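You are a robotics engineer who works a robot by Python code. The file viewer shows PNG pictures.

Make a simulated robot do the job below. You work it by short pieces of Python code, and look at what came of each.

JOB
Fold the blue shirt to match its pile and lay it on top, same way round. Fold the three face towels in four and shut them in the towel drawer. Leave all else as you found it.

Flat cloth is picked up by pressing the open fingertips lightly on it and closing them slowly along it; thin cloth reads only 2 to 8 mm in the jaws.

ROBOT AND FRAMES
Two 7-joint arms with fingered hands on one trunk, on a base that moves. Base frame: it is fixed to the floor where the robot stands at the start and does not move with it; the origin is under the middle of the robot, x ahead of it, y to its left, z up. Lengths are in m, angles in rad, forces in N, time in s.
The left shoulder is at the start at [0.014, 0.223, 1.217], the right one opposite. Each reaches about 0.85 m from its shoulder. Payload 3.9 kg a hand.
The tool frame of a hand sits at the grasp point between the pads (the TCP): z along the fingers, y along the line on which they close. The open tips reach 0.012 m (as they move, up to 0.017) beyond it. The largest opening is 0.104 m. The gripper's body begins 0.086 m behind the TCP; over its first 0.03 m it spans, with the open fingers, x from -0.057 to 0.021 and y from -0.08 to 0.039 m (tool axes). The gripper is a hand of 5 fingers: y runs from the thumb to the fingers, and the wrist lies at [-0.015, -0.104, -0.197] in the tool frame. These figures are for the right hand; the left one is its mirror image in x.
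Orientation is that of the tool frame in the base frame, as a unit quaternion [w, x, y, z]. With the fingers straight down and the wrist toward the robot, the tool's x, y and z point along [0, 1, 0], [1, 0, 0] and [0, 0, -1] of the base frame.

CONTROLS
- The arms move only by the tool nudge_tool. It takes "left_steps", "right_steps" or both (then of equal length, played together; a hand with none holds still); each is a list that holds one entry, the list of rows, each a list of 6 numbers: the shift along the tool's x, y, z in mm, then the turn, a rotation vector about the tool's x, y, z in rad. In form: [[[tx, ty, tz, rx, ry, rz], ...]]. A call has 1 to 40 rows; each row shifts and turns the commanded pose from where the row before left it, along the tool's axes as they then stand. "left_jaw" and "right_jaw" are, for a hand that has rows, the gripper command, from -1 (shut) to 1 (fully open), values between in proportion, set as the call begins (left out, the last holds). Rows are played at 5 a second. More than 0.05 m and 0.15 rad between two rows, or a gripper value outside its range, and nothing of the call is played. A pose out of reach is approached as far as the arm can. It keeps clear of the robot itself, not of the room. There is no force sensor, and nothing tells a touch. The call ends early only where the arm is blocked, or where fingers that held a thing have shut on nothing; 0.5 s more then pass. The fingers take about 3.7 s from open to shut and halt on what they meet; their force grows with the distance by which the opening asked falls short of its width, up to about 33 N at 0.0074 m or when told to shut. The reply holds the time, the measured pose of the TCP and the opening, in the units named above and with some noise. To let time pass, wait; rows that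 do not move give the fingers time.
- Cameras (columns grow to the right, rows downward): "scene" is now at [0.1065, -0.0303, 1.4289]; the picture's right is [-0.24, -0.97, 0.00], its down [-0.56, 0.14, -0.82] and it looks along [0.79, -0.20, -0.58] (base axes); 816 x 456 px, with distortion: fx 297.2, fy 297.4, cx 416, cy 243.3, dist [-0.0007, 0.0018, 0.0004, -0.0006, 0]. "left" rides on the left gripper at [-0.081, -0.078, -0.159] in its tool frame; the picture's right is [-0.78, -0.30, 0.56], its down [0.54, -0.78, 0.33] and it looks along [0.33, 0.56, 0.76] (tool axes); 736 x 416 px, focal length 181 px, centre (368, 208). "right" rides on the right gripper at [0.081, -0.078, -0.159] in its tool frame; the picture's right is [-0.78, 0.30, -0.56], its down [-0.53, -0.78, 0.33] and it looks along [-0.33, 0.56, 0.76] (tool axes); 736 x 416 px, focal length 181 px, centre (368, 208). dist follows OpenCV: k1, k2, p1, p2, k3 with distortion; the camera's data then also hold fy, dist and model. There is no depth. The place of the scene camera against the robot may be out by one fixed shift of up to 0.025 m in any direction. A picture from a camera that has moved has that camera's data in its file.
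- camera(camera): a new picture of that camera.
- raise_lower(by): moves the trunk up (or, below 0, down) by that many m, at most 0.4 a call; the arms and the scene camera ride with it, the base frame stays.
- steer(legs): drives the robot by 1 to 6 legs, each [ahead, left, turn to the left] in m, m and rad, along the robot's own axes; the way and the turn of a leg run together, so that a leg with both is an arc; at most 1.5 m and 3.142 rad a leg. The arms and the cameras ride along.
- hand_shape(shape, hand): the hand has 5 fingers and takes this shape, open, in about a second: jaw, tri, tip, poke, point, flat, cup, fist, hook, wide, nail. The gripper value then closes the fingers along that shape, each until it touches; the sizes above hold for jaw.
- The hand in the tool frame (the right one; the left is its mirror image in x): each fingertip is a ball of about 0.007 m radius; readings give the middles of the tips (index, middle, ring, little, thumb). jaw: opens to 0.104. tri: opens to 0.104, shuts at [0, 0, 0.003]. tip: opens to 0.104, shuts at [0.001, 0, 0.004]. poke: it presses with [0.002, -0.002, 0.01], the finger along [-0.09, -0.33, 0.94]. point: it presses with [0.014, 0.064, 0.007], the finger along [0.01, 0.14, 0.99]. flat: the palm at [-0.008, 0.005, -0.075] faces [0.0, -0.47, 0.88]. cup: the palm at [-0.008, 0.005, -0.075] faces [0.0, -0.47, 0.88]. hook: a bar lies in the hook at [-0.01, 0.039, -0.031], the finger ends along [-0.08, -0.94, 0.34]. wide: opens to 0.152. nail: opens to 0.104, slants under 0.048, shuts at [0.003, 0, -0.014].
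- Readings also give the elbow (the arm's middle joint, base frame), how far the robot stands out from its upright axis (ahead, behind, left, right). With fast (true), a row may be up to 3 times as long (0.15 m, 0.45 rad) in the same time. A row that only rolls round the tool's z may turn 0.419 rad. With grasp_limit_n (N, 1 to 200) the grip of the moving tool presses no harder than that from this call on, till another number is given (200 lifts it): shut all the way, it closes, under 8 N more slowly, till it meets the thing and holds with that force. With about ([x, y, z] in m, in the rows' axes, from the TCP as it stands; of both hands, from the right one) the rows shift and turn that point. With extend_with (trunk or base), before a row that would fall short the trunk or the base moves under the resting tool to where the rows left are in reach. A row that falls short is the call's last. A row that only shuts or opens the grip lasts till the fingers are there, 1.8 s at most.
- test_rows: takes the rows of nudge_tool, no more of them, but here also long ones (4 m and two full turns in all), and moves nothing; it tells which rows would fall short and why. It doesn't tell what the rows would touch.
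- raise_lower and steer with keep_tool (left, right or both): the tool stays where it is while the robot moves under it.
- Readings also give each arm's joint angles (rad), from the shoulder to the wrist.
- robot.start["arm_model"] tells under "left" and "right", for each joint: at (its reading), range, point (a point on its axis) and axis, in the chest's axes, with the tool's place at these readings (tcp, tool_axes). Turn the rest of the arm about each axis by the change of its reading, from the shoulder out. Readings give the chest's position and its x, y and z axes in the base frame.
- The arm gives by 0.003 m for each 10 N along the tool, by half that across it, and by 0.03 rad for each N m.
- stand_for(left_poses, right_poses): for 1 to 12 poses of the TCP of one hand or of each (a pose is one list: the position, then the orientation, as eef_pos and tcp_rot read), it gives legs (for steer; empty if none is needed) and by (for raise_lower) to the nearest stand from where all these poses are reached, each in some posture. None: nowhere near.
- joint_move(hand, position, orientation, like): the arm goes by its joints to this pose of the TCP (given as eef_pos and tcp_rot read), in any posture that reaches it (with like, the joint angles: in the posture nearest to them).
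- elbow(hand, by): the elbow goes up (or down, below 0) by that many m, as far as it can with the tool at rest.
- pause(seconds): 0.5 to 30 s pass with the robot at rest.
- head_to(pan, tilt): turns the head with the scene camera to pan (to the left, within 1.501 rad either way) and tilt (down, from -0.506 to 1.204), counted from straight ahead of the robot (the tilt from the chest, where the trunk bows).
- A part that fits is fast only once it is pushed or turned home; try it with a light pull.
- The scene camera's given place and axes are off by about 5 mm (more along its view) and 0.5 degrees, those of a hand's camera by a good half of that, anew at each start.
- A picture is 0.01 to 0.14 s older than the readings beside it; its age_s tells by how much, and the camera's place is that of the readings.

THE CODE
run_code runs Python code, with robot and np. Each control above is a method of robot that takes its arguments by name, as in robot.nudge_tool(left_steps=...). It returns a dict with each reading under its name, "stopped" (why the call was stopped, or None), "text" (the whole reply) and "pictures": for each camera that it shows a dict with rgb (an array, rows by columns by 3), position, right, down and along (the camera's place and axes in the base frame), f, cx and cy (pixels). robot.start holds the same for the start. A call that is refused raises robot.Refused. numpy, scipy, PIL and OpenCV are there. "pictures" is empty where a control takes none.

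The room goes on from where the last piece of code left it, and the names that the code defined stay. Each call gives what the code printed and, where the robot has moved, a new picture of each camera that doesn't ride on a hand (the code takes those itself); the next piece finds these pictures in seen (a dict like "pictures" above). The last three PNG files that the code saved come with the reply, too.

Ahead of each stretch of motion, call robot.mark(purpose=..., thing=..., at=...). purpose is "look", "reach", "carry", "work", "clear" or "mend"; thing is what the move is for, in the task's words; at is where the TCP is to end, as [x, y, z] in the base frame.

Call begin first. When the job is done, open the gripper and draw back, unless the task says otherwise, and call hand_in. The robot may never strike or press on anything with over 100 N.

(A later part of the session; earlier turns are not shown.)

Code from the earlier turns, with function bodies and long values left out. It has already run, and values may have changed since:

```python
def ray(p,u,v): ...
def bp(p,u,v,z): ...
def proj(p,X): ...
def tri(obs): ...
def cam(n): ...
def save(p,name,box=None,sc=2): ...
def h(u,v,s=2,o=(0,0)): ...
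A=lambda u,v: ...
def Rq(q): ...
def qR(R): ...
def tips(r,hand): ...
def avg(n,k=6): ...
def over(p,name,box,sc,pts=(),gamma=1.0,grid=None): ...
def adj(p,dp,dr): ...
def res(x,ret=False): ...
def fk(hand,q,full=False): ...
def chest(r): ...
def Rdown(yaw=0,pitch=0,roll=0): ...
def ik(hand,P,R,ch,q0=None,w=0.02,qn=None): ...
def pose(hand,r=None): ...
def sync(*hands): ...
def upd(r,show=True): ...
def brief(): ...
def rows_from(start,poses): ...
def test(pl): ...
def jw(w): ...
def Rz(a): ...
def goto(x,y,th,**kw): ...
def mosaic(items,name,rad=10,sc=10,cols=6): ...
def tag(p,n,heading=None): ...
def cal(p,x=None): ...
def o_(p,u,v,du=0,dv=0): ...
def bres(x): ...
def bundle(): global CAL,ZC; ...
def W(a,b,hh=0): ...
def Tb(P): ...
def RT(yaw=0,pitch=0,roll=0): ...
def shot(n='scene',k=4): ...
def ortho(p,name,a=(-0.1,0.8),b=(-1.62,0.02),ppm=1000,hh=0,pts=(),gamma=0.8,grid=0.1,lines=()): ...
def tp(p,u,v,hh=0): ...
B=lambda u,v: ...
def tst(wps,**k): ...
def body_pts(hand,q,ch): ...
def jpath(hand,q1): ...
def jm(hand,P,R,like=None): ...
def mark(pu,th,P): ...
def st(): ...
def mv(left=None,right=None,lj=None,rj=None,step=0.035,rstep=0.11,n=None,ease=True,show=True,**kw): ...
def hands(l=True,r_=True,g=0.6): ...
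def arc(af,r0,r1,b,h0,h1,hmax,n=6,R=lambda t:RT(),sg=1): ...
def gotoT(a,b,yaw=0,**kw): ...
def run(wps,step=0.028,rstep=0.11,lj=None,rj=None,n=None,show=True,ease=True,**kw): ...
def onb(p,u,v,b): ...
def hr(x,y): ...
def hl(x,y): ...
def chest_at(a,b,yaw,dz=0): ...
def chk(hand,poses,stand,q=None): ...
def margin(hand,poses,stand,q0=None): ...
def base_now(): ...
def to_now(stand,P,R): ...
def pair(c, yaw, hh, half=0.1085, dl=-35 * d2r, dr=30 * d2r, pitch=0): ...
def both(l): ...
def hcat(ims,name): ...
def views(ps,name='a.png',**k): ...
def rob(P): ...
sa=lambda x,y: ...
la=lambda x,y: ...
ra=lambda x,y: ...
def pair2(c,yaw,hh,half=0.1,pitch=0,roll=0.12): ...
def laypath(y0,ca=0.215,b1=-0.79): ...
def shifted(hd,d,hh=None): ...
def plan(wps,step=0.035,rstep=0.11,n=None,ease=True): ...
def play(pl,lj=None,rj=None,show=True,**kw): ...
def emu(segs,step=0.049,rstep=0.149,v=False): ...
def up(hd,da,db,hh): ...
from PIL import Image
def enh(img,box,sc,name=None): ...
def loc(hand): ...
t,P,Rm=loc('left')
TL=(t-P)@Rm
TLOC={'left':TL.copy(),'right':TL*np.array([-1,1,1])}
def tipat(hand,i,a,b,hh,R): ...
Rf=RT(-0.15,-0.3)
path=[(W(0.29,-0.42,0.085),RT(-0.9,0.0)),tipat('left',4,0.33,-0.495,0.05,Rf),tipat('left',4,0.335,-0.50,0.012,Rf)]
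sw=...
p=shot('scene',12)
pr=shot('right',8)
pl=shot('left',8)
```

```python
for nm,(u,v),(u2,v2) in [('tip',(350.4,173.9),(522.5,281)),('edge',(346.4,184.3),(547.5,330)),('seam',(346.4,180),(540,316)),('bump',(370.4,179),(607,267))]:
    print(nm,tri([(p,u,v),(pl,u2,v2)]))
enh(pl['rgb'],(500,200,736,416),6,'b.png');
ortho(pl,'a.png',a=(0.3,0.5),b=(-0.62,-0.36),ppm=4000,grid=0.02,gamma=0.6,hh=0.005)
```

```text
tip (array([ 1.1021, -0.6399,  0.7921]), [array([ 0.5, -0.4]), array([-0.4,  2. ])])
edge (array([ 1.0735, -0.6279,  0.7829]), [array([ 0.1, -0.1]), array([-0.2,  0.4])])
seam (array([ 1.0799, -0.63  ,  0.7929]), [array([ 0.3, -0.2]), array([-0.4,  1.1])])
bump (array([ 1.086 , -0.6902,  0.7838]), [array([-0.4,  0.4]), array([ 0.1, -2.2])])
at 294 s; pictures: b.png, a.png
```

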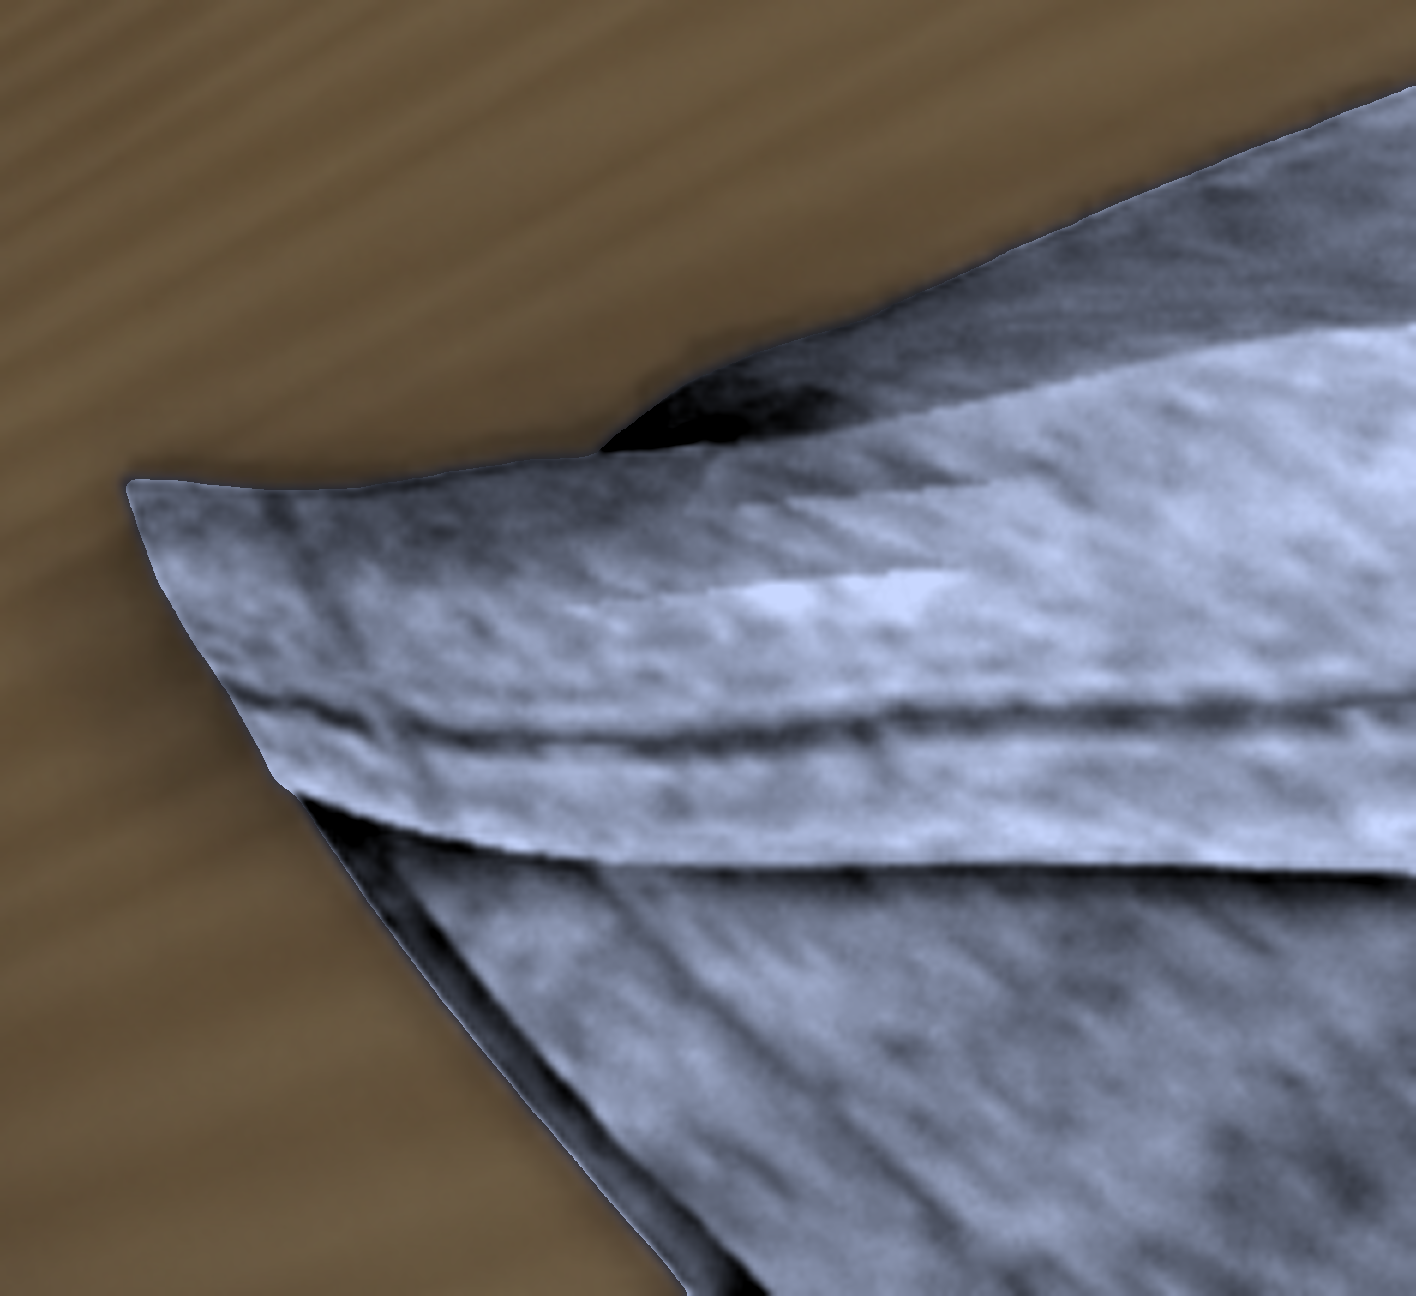

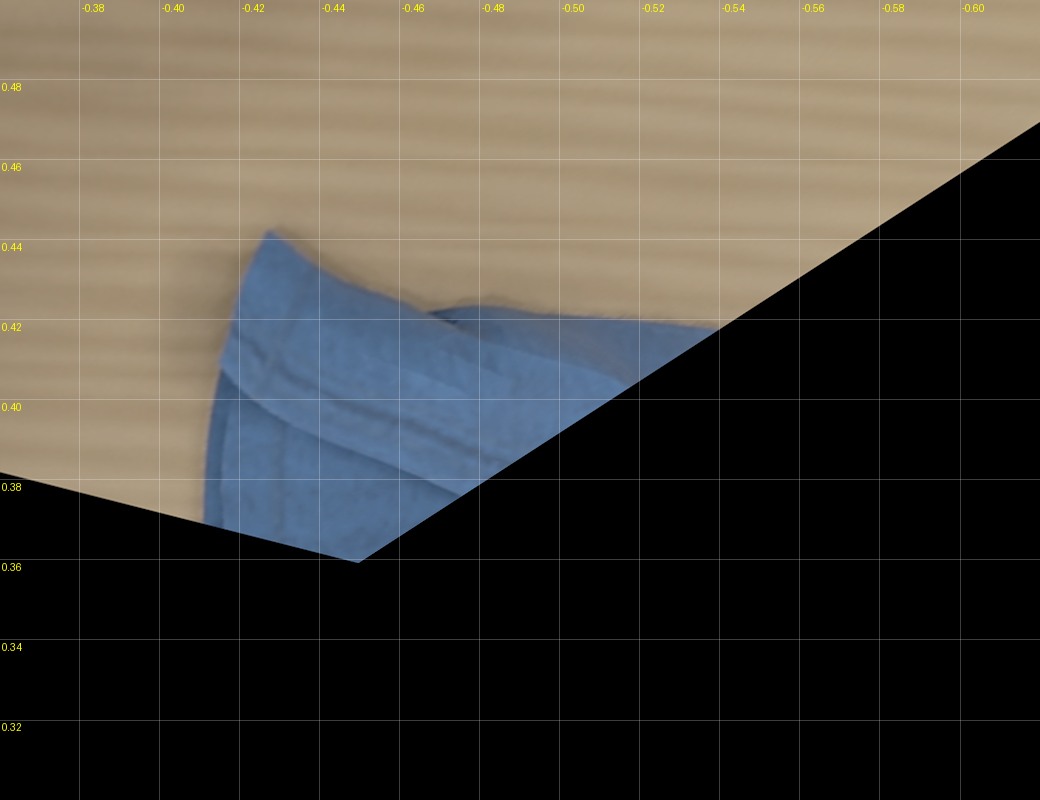

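```python
mark('reach','blue shirt',W(0.405,-0.447,0.045))
RL=RT(-0.3,0.03)
run({'left':[(W(0.46,-0.40,0.07),RT(-0.22,-0.12)),(W(0.408,-0.447,0.045),RL)],
     'right':[(W(0.26,-0.73,0.06),RT(0)),(W(0.335,-0.925,0.06),RT(0))]},step=0.035,lj=0.056,rj=0.085)
p=shot('scene',6); pl=shot('left',6); pr=shot('right',6)
ortho(p,'a.png',a=(0.0,0.55),b=(-1.15,-0.3),ppm=1300,grid=0.05,gamma=0.6)
ortho(pr,'b.png',a=(0.15,0.45),b=(-1.12,-0.72),ppm=3000,grid=0.02,gamma=0.6,hh=0.008)
hands()
```

```text
t 297.0
left T [ 0.4079 -0.4469  0.0449] err [-0.1  0.1 -0.1] rot [ 0.002 -0.005  0.001] w 0.0546 tips h [40.8, 39.7, 44.2, 55.9, 42.7]
right T [ 0.3358 -0.9257  0.0592] err [ 0.8 -0.7 -0.8] rot [ 0.001 -0.001  0.001] w 0.0845 tips h [55.8, 55.7, 58.7, 73.3, 56.5]
at 297 s; pictures: scene, a.png, b.png, h.png
```

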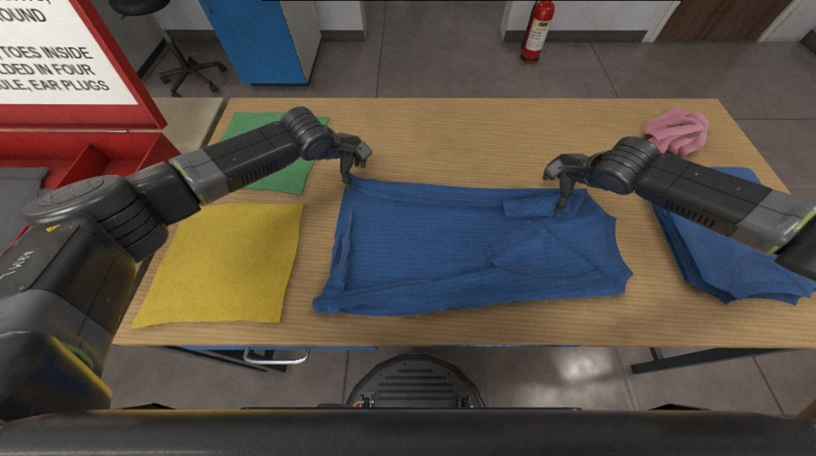

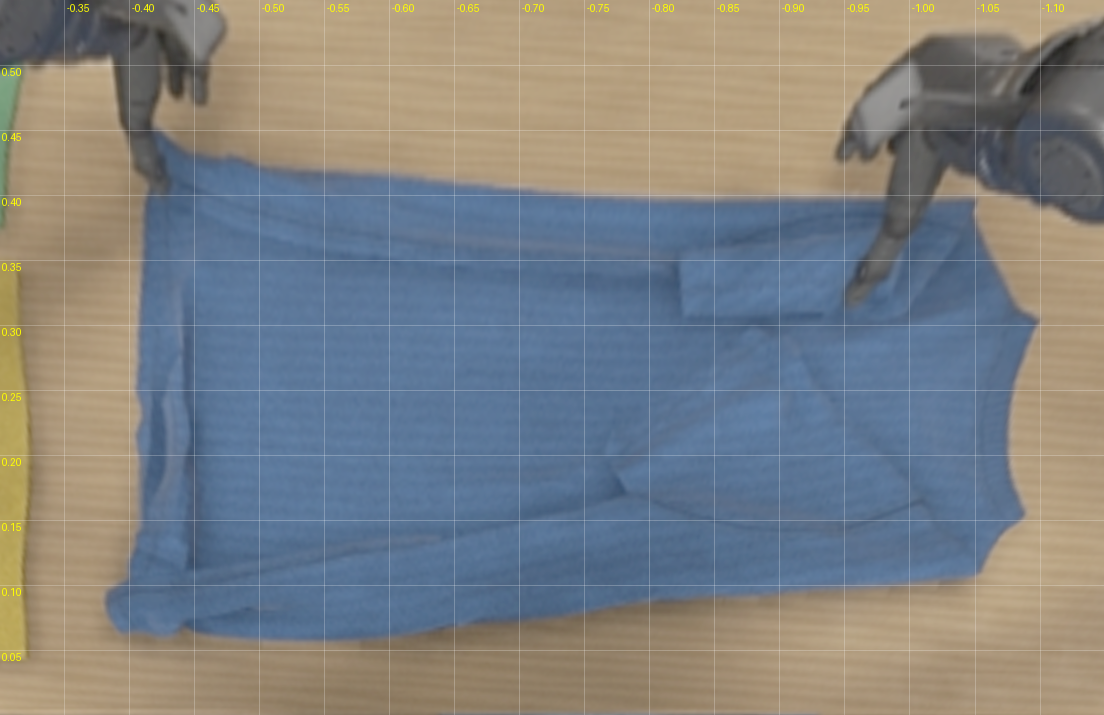

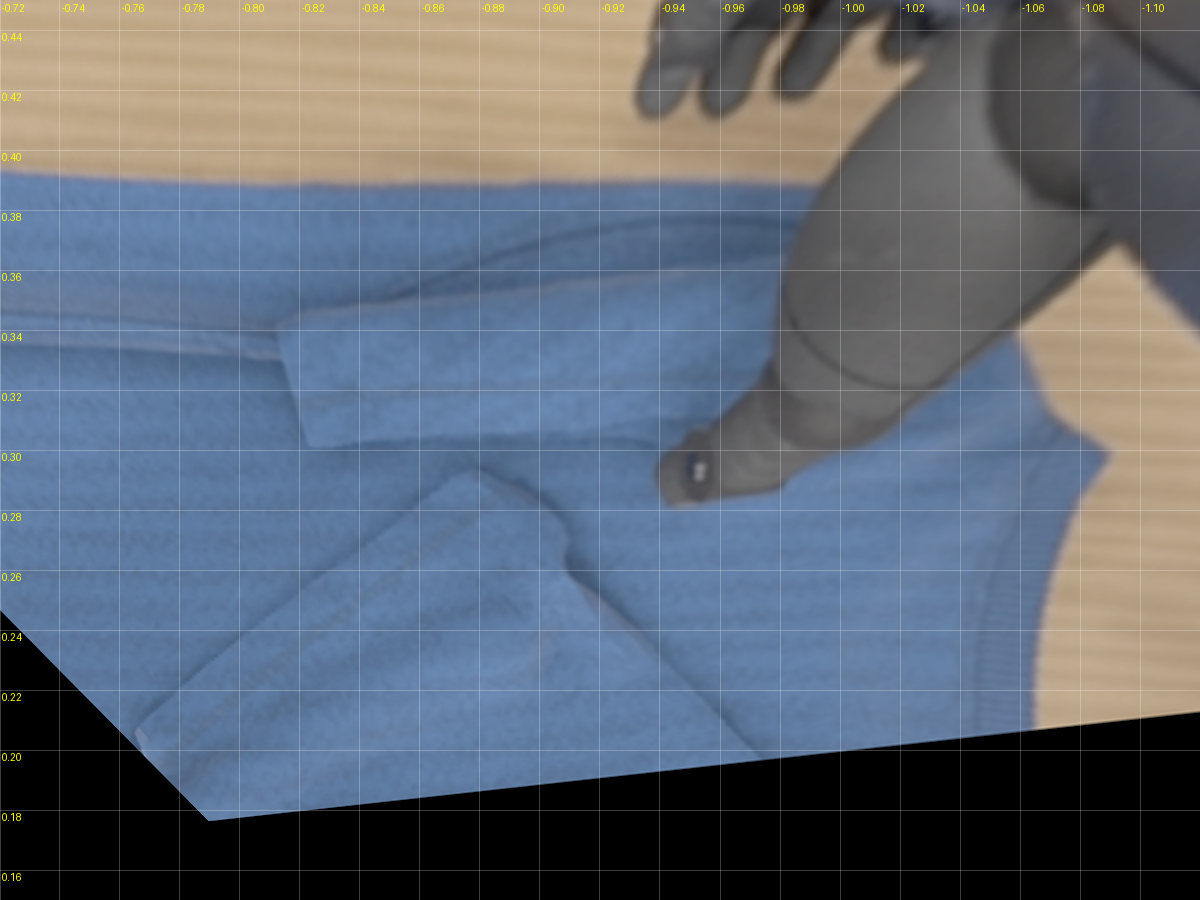

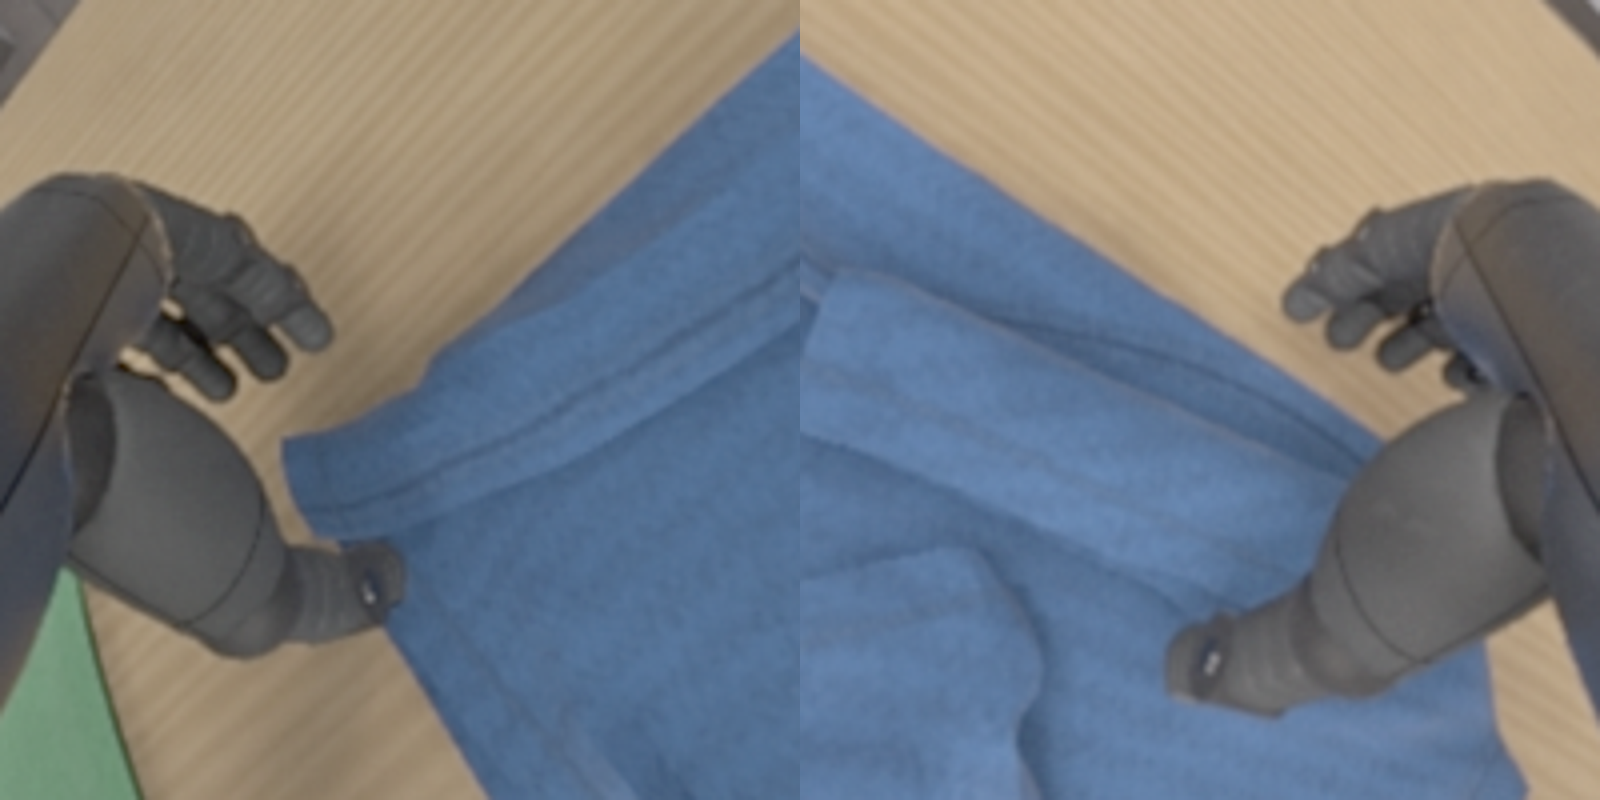

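```python
mark('reach','blue shirt',W(0.408,-0.447,0.0103))
run({'left':[(W(0.408,-0.447,0.0103),RL)],'right':[(W(0.346,-0.915,0.04),RT(0)),(W(0.346,-0.915,0.0145),RT(0))]},n=6,lj=0.056,rj=0.046)
hands()
im1=Image.open('h.png').copy(); im1.save('h0.png')
mark('work','blue shirt',W(0.425,-0.452,0.0103))
mv(left=[shifted('left',0.017)],right=[shifted('right',-0.023)],n=9,ease=False,lj=0,rj=0)
hands()
```

```text
Traceback (most recent call last):
  File "code87", line 2, in <module>
    run({'left':[(W(0.408,-0.447,0.0103),RL)],'right':[(W(0.346,-0.915,0.04),RT(0)),(W(0.346,-0.915,0.0145),RT(0))]},n=6,lj=0.056,rj=0.046)
    ~~~^^^^^^^^^^^^^^^^^^^^^^^^^^^^^^^^^^^^^^^^^^^^^^^^^^^^^^^^^^^^^^^^^^^^^^^^^^^^^^^^^^^^^^^^^^^^^^^^^^^^^^^^^^^^^^^^^^^^^^^^^^^^^^^^^^^^
  File "code29", line 3, in run
    pl=plan(wps,step,rstep,n,ease)
  File "code64", line 4, in plan
    pl=_plan(wps,step,rstep,n,ease)
  File "code7", line 37, in plan
    Ps=PchipInterpolator(t,np.array([x[0] for x in w]))(s_); Rs=Slerp(t,Rot.from_matrix([x[1] for x in w]))(s_).as_matrix()
       ~~~~~~~~~~~~~~~~~^^^^^^^^^^^^^^^^^^^^^^^^^^^^^^^
ValueError: The length of `y` along `axis`=0 doesn't match the length of `x`
at 297 s; pictures: none, as the robot has not moved
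```

```python
mark('reach','blue shirt',W(0.408,-0.447,0.0103))
run({'left':[(W(0.408,-0.447,0.03),RL),(W(0.408,-0.447,0.0103),RL)],'right':[(W(0.346,-0.915,0.04),RT(0)),(W(0.346,-0.915,0.0145),RT(0))]},n=7,lj=0.056,rj=0.046)
hands()
im1=Image.open('h.png').copy(); im1.save('h0.png')
mark('work','blue shirt',W(0.425,-0.452,0.0103))
mv(left=[shifted('left',0.017)],right=[shifted('right',-0.023)],n=9,ease=False,lj=0,rj=0)
hands()
```

```text
t 298.9
left T [ 0.4079 -0.4477  0.0103] err [-0.1 -0.7  0. ] rot [ 0.002 -0.005 -0.   ] w 0.0546 tips h [6.2, 5.1, 9.6, 21.3, 8.1]
right T [ 0.3461 -0.9149  0.0144] err [ 0.1  0.1 -0.1] rot [ 0.001 -0.001  0.   ] w 0.046 tips h [10.4, 10.3, 14.0, 25.9, 12.1]
t 301.6
left T [ 0.4245 -0.452   0.0112] err [0.3 0.1 0.9] rot [ 0.002 -0.005  0.001] w 0.0 tips h [7.7, 5.9, 11.0, 23.5, 7.5]
right T [ 0.3229 -0.9149  0.0148] err [-0.1  0.1  0.3] rot [ 0.001 -0.004  0.   ] w 0.0 tips h [9.3, 10.0, 14.7, 26.0, 10.6]
at 302 s; pictures: scene, h0.png, h.png
```

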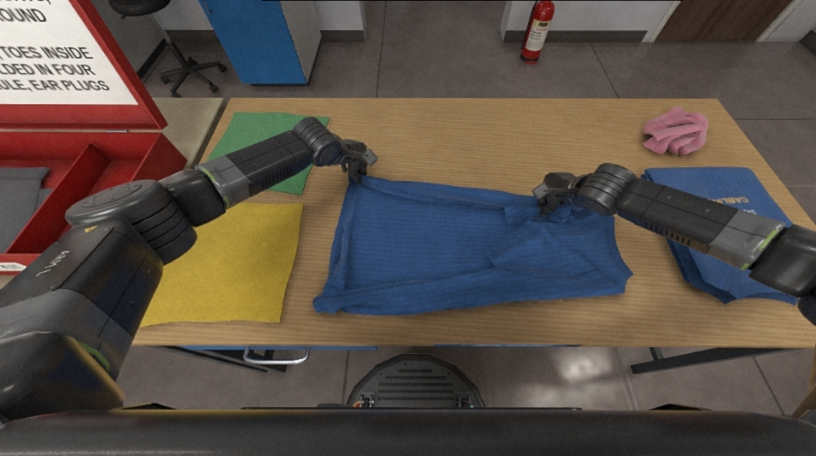

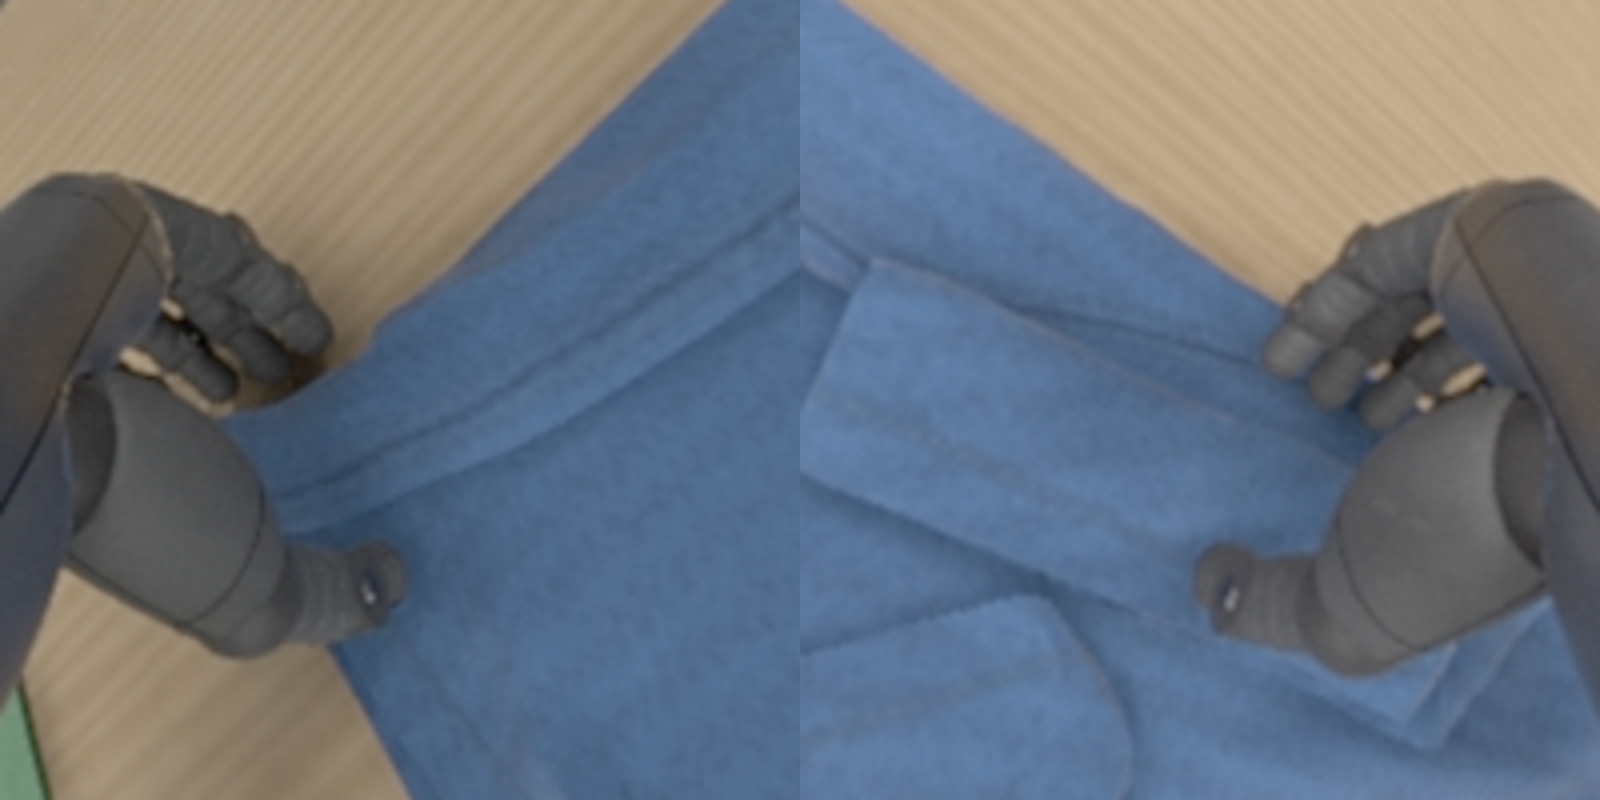

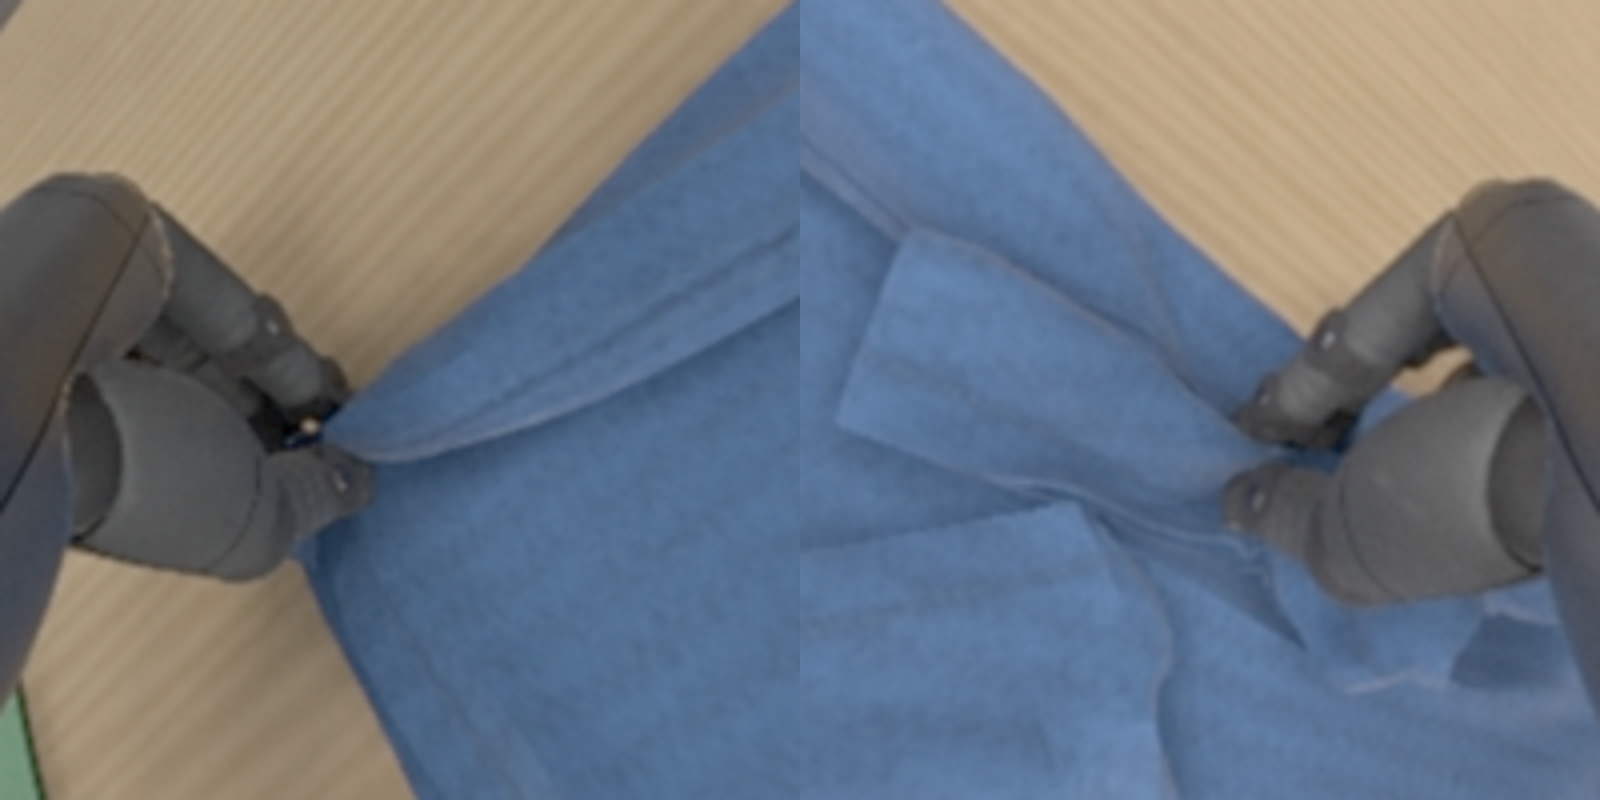

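```python
mark('work','blue shirt',W(0.41,-0.447,0.055))
mv(left=[up('left',-0.012,0.004,0.052)],right=[up('right',0.0,0.0,0.055)],n=4)
p=shot('scene',6); pl=shot('left',6); pr=shot('right',6)
ortho(p,'a.png',a=(0.0,0.55),b=(-1.15,-0.3),ppm=1300,grid=0.05,gamma=0.6)
hands()
```

```text
t 303.3
left T [ 0.4128 -0.4488  0.0528] err [ 0.6 -0.8  0.8] rot [0.002 0.003 0.001] w 0.0 tips h [49.1, 48.4, 52.5, 65.0, 50.3]
right T [ 0.3229 -0.915   0.0543] err [-0.1 -0.  -0.7] rot [ 0.001 -0.001  0.   ] w 0.0 tips h [49.2, 48.8, 53.8, 65.5, 51.1]
at 306 s; pictures: scene, a.png, h.png
```

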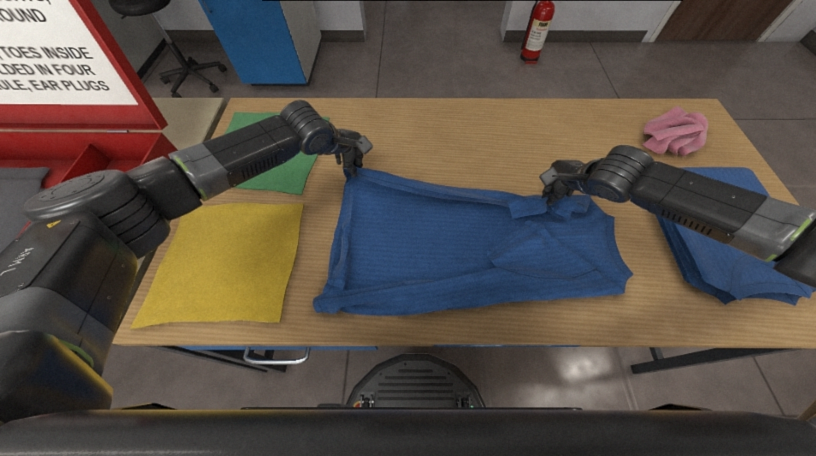

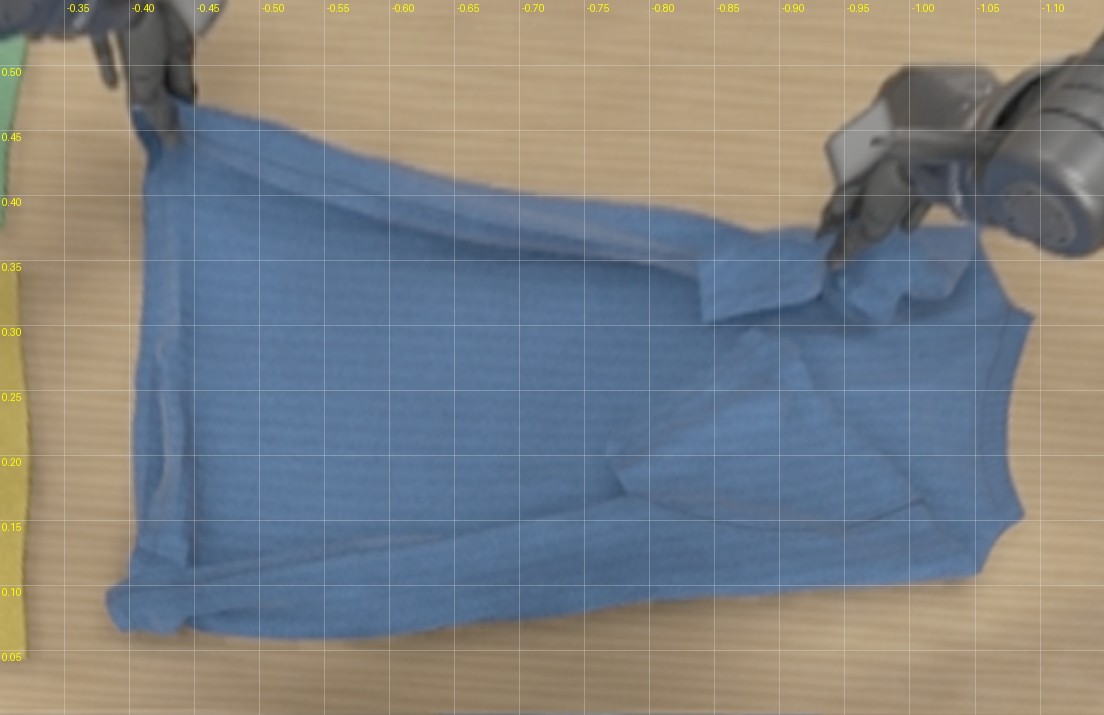

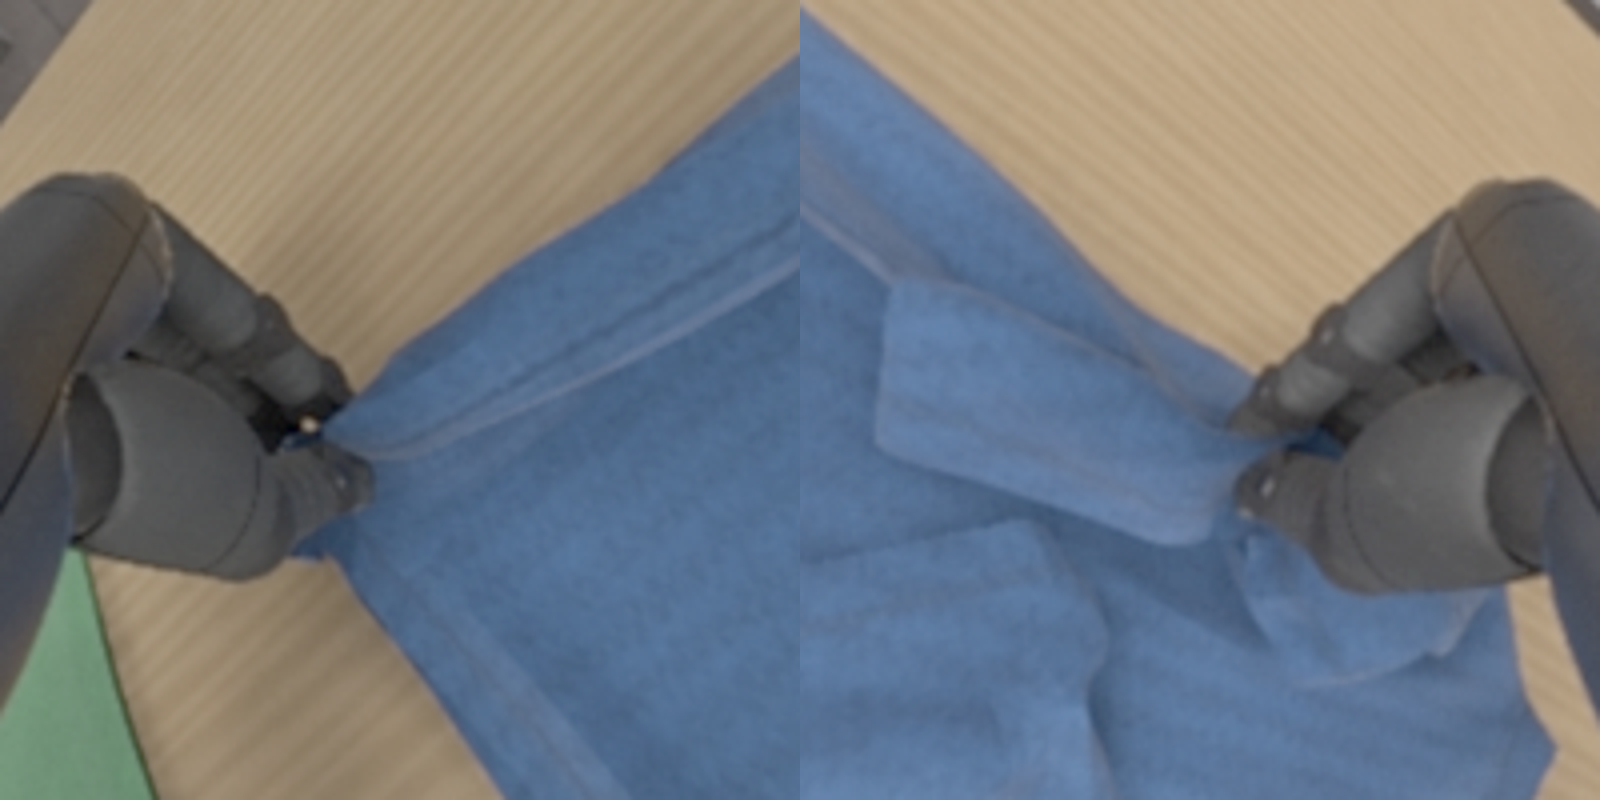

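```python
mark('work','blue shirt',W(0.335,-0.445,0.023))
run({'left':[(W(0.378,-0.446,0.055),RT(-0.2,-0.1)),(W(0.348,-0.445,0.043),RT(-0.1,-0.22)),(W(0.335,-0.445,0.023),RT(0,-0.3))],
     'right':[(W(0.323,-0.915,0.05),RT(0,-0.05)),(W(0.324,-0.915,0.038),RT(0,-0.1)),(W(0.325,-0.915,0.024),RT(0,-0.15))]},n=9)
p=shot('scene',6); pl=shot('left',6); pr=shot('right',6)
ortho(p,'a.png',a=(0.0,0.55),b=(-1.15,-0.3),ppm=1300,grid=0.05,gamma=0.6,hh=0.005)
views([pl,pr],'b.png',a=(0.2,0.5),b=(-1.12,-0.36),ppm=1000,grid=0.05,gamma=0.7,hh=0.005)
hands()
```

```text
t 309.3
left T [ 0.3352 -0.4452  0.0236] err [ 0.2 -0.2  0.6] rot [ 0.005  0.003 -0.003] w 0.0 tips h [20.8, 19.7, 23.3, 35.9, 17.9]
right T [ 0.325  -0.9156  0.0239] err [ 0.  -0.6 -0.1] rot [ 0.006 -0.002 -0.001] w 0.0 tips h [19.7, 18.9, 23.2, 35.0, 19.6]
at 309 s; pictures: scene, t.png, b.png, h.png
```

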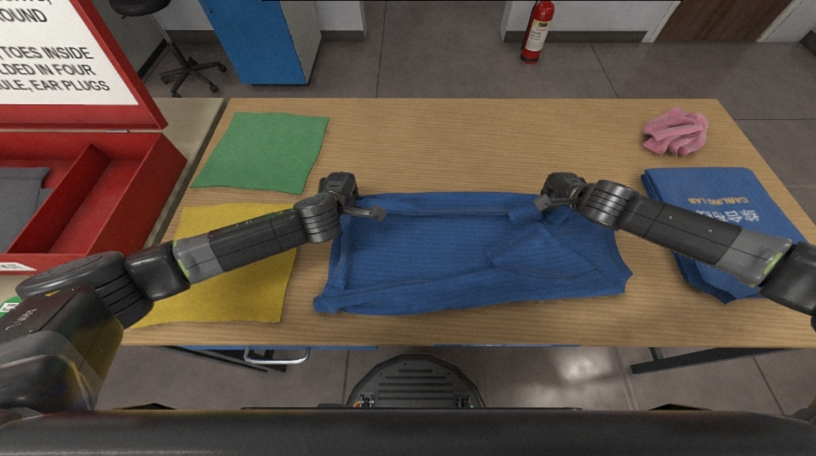

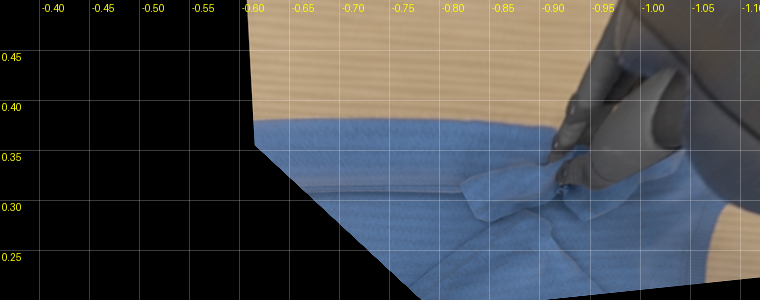

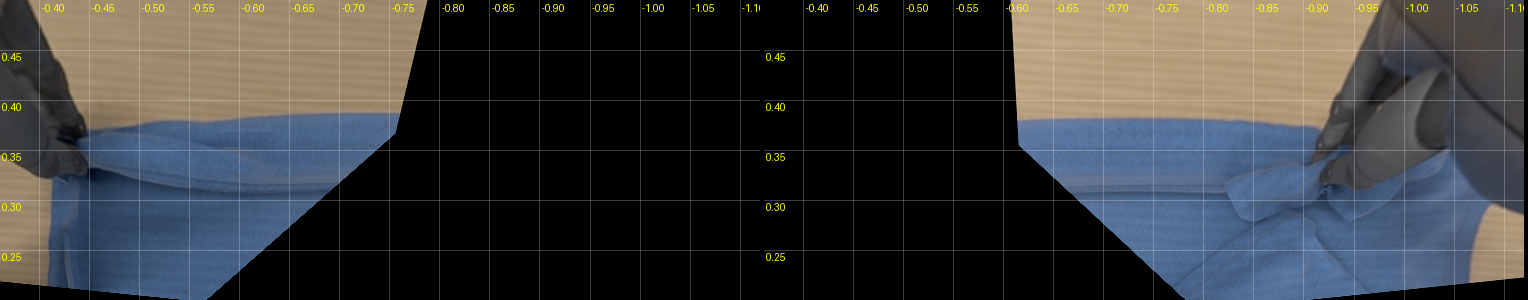

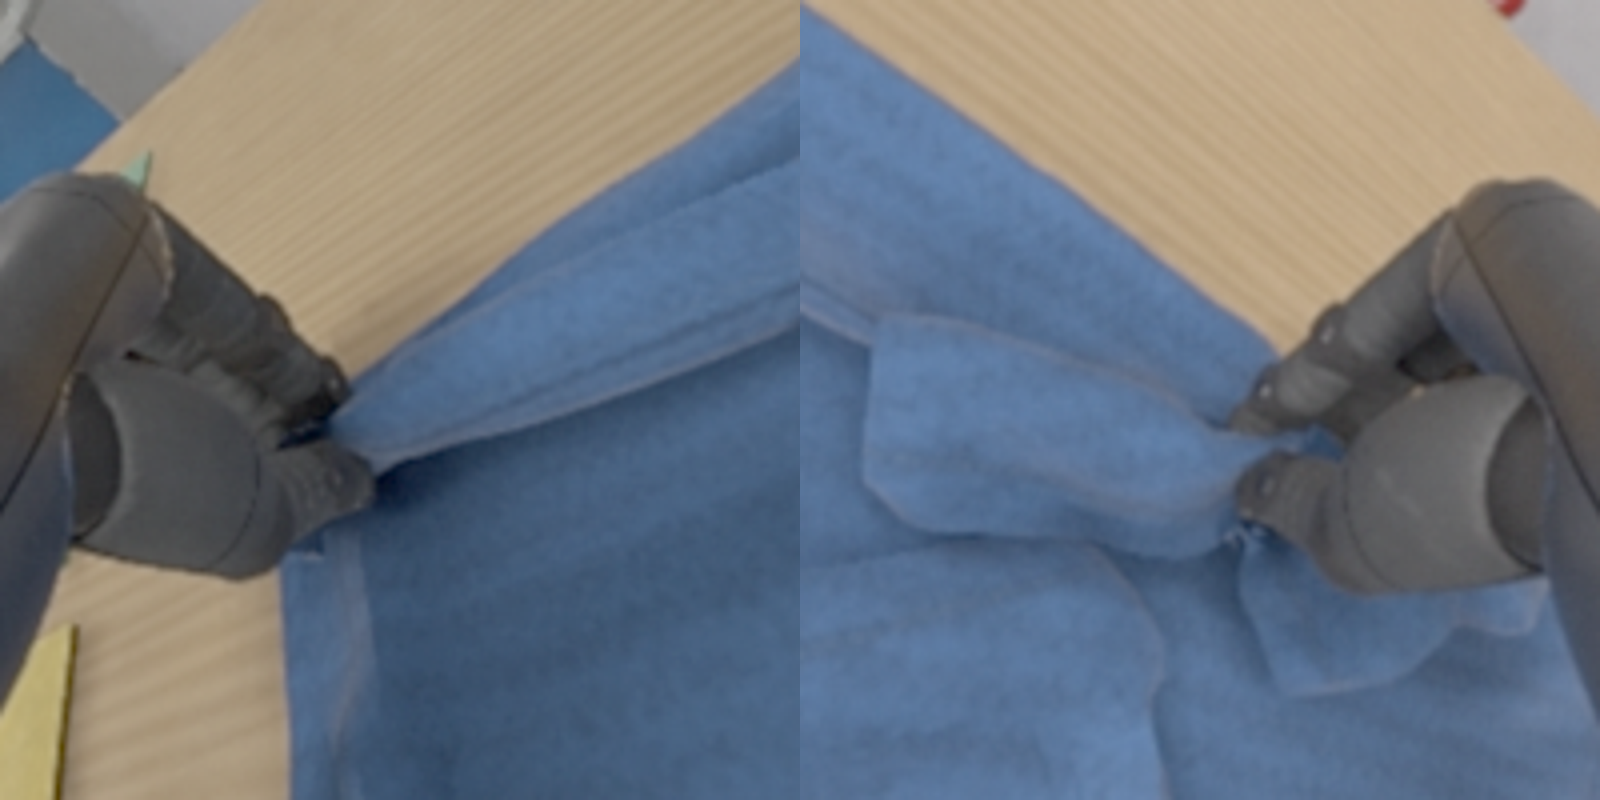

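```python
mark('clear','blue shirt',W(0.315,-0.445,0.06))
mv(left=[(W(0.317,-0.445,0.027),RT(0,-0.22))],right=[(W(0.312,-0.915,0.027),RT(0,-0.1))],n=7,ease=False,lj=0.046,rj=0.046,show=False)
mv(left=[(W(0.315,-0.445,0.065),RT(0,0.0))],right=[(W(0.32,-0.915,0.065),RT(0,0.05))],n=3)
p=shot('scene',6); pl=shot('left',6); pr=shot('right',6)
ortho(p,'a.png',a=(0.0,0.55),b=(-1.15,-0.3),ppm=1300,grid=0.05,gamma=0.6,hh=0.005)
hands()
```

```text
t 312.3
left T [ 0.3146 -0.4453  0.066 ] err [-0.4 -0.3  1. ] rot [ 0.006 -0.003 -0.003] w 0.0463 tips h [62.4, 63.1, 66.5, 78.7, 62.3]
right T [ 0.3196 -0.9151  0.0638] err [-0.4 -0.1 -1.2] rot [ 0.005 -0.003 -0.001] w 0.0471 tips h [58.8, 59.0, 62.3, 74.9, 62.7]
at 312 s; pictures: scene, a.png, h.png
```

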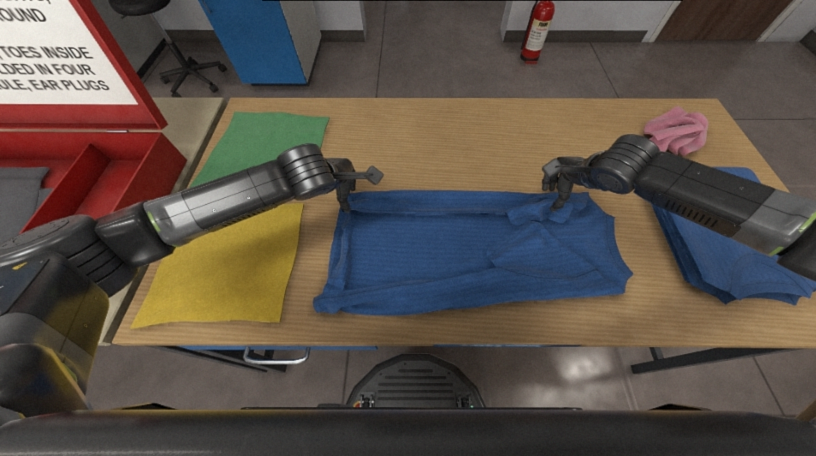

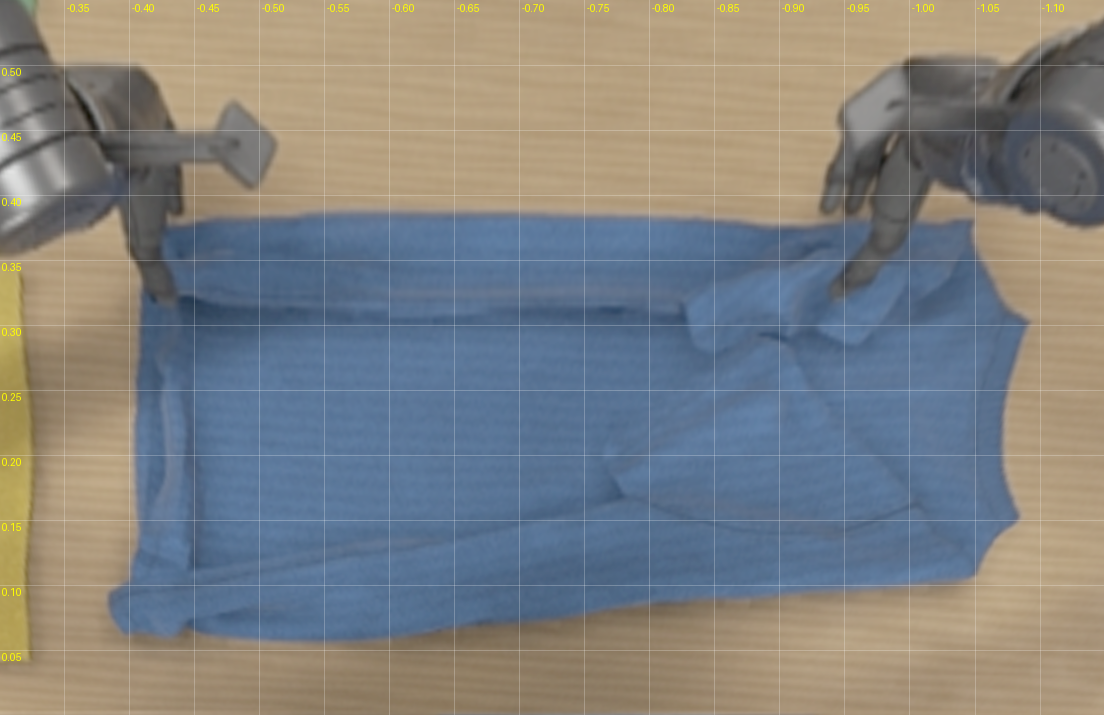

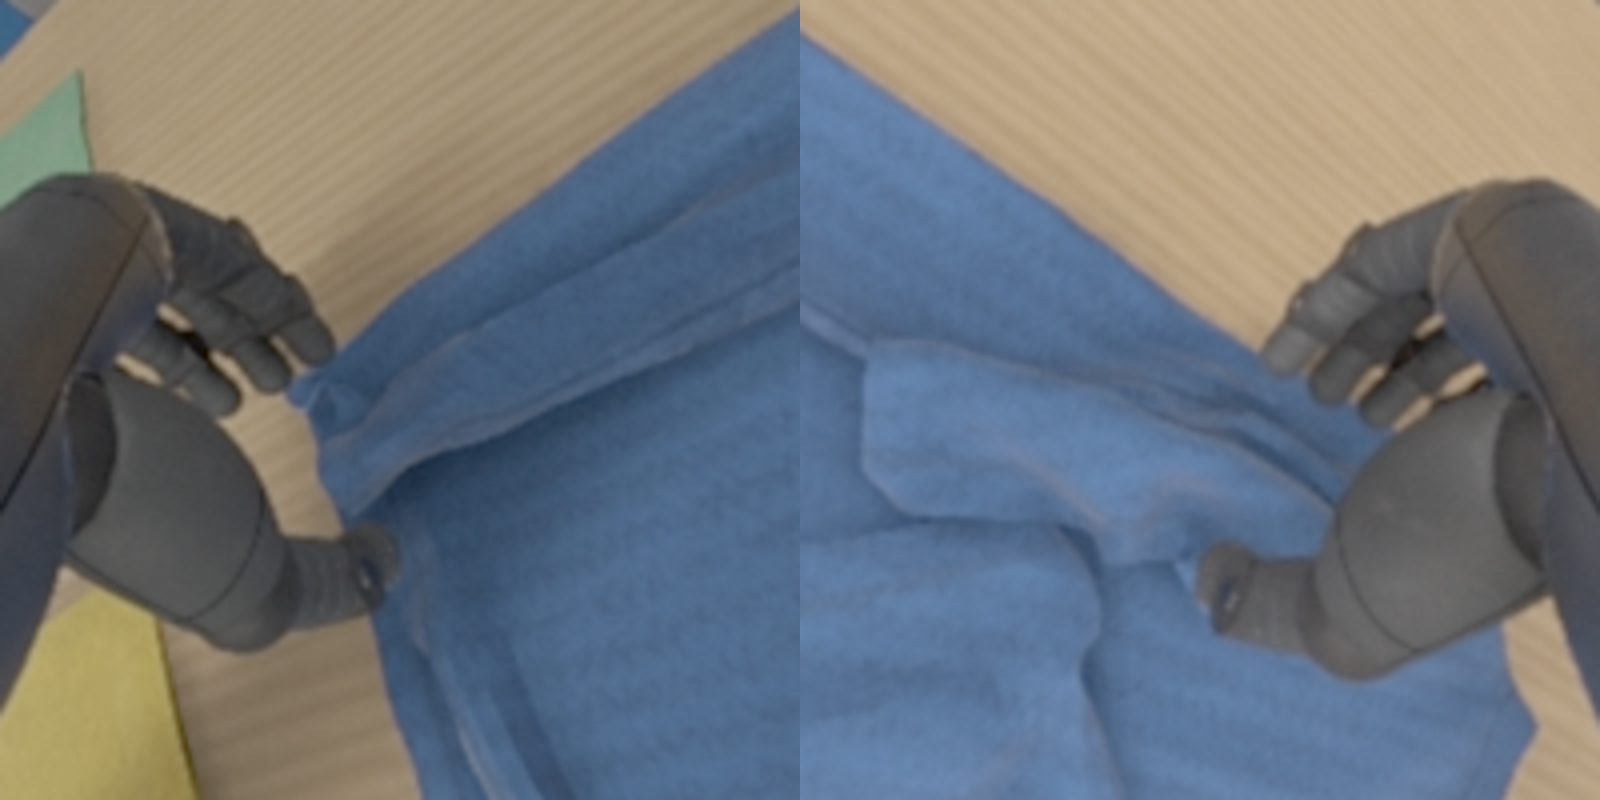

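```python
Rs=RT(0,0.22)
def fing(hand,a,b,hh,R): return tipat(hand,1,a,b,hh,R)
wl=[fing('left',0.366,-0.447,0.03,Rs),fing('left',0.364,-0.447,0.0135,Rs),fing('left',0.33,-0.447,0.0135,Rs),fing('left',0.29,-0.447,0.0135,Rs),fing('left',0.255,-0.447,0.015,Rs),fing('left',0.235,-0.447,0.05,Rs)]
wr=[fing('right',0.369,-0.93,0.03,Rs),fing('right',0.367,-0.93,0.014,Rs),fing('right',0.32,-0.92,0.014,Rs),fing('right',0.26,-0.90,0.0165,Rs),fing('right',0.195,-0.875,0.0175,Rs),fing('right',0.18,-0.87,0.055,Rs)]
mark('work','blue shirt',wl[-1][0])
run({'left':wl,'right':wr},step=0.017)
p=shot('scene',6); pl=shot('left',6); pr=shot('right',6)
ortho(p,'a.png',a=(0.0,0.55),b=(-1.15,-0.3),ppm=1300,grid=0.05,gamma=0.6,hh=0.005)
hands()
```

```text
t 316.8
left T [ 0.2071 -0.4577  0.0616] err [-0.  -0.1  0.3] rot [ 0.004 -0.     0.004] w 0.0463 tips h [51.6, 52.2, 55.4, 66.7, 64.8]
right T [ 0.1514 -0.8602  0.0655] err [-0.7 -0.8 -0.8] rot [ 0.003 -0.001 -0.001] w 0.0468 tips h [55.5, 54.4, 59.2, 70.9, 69.7]
at 317 s; pictures: scene, a.png, h.png
```

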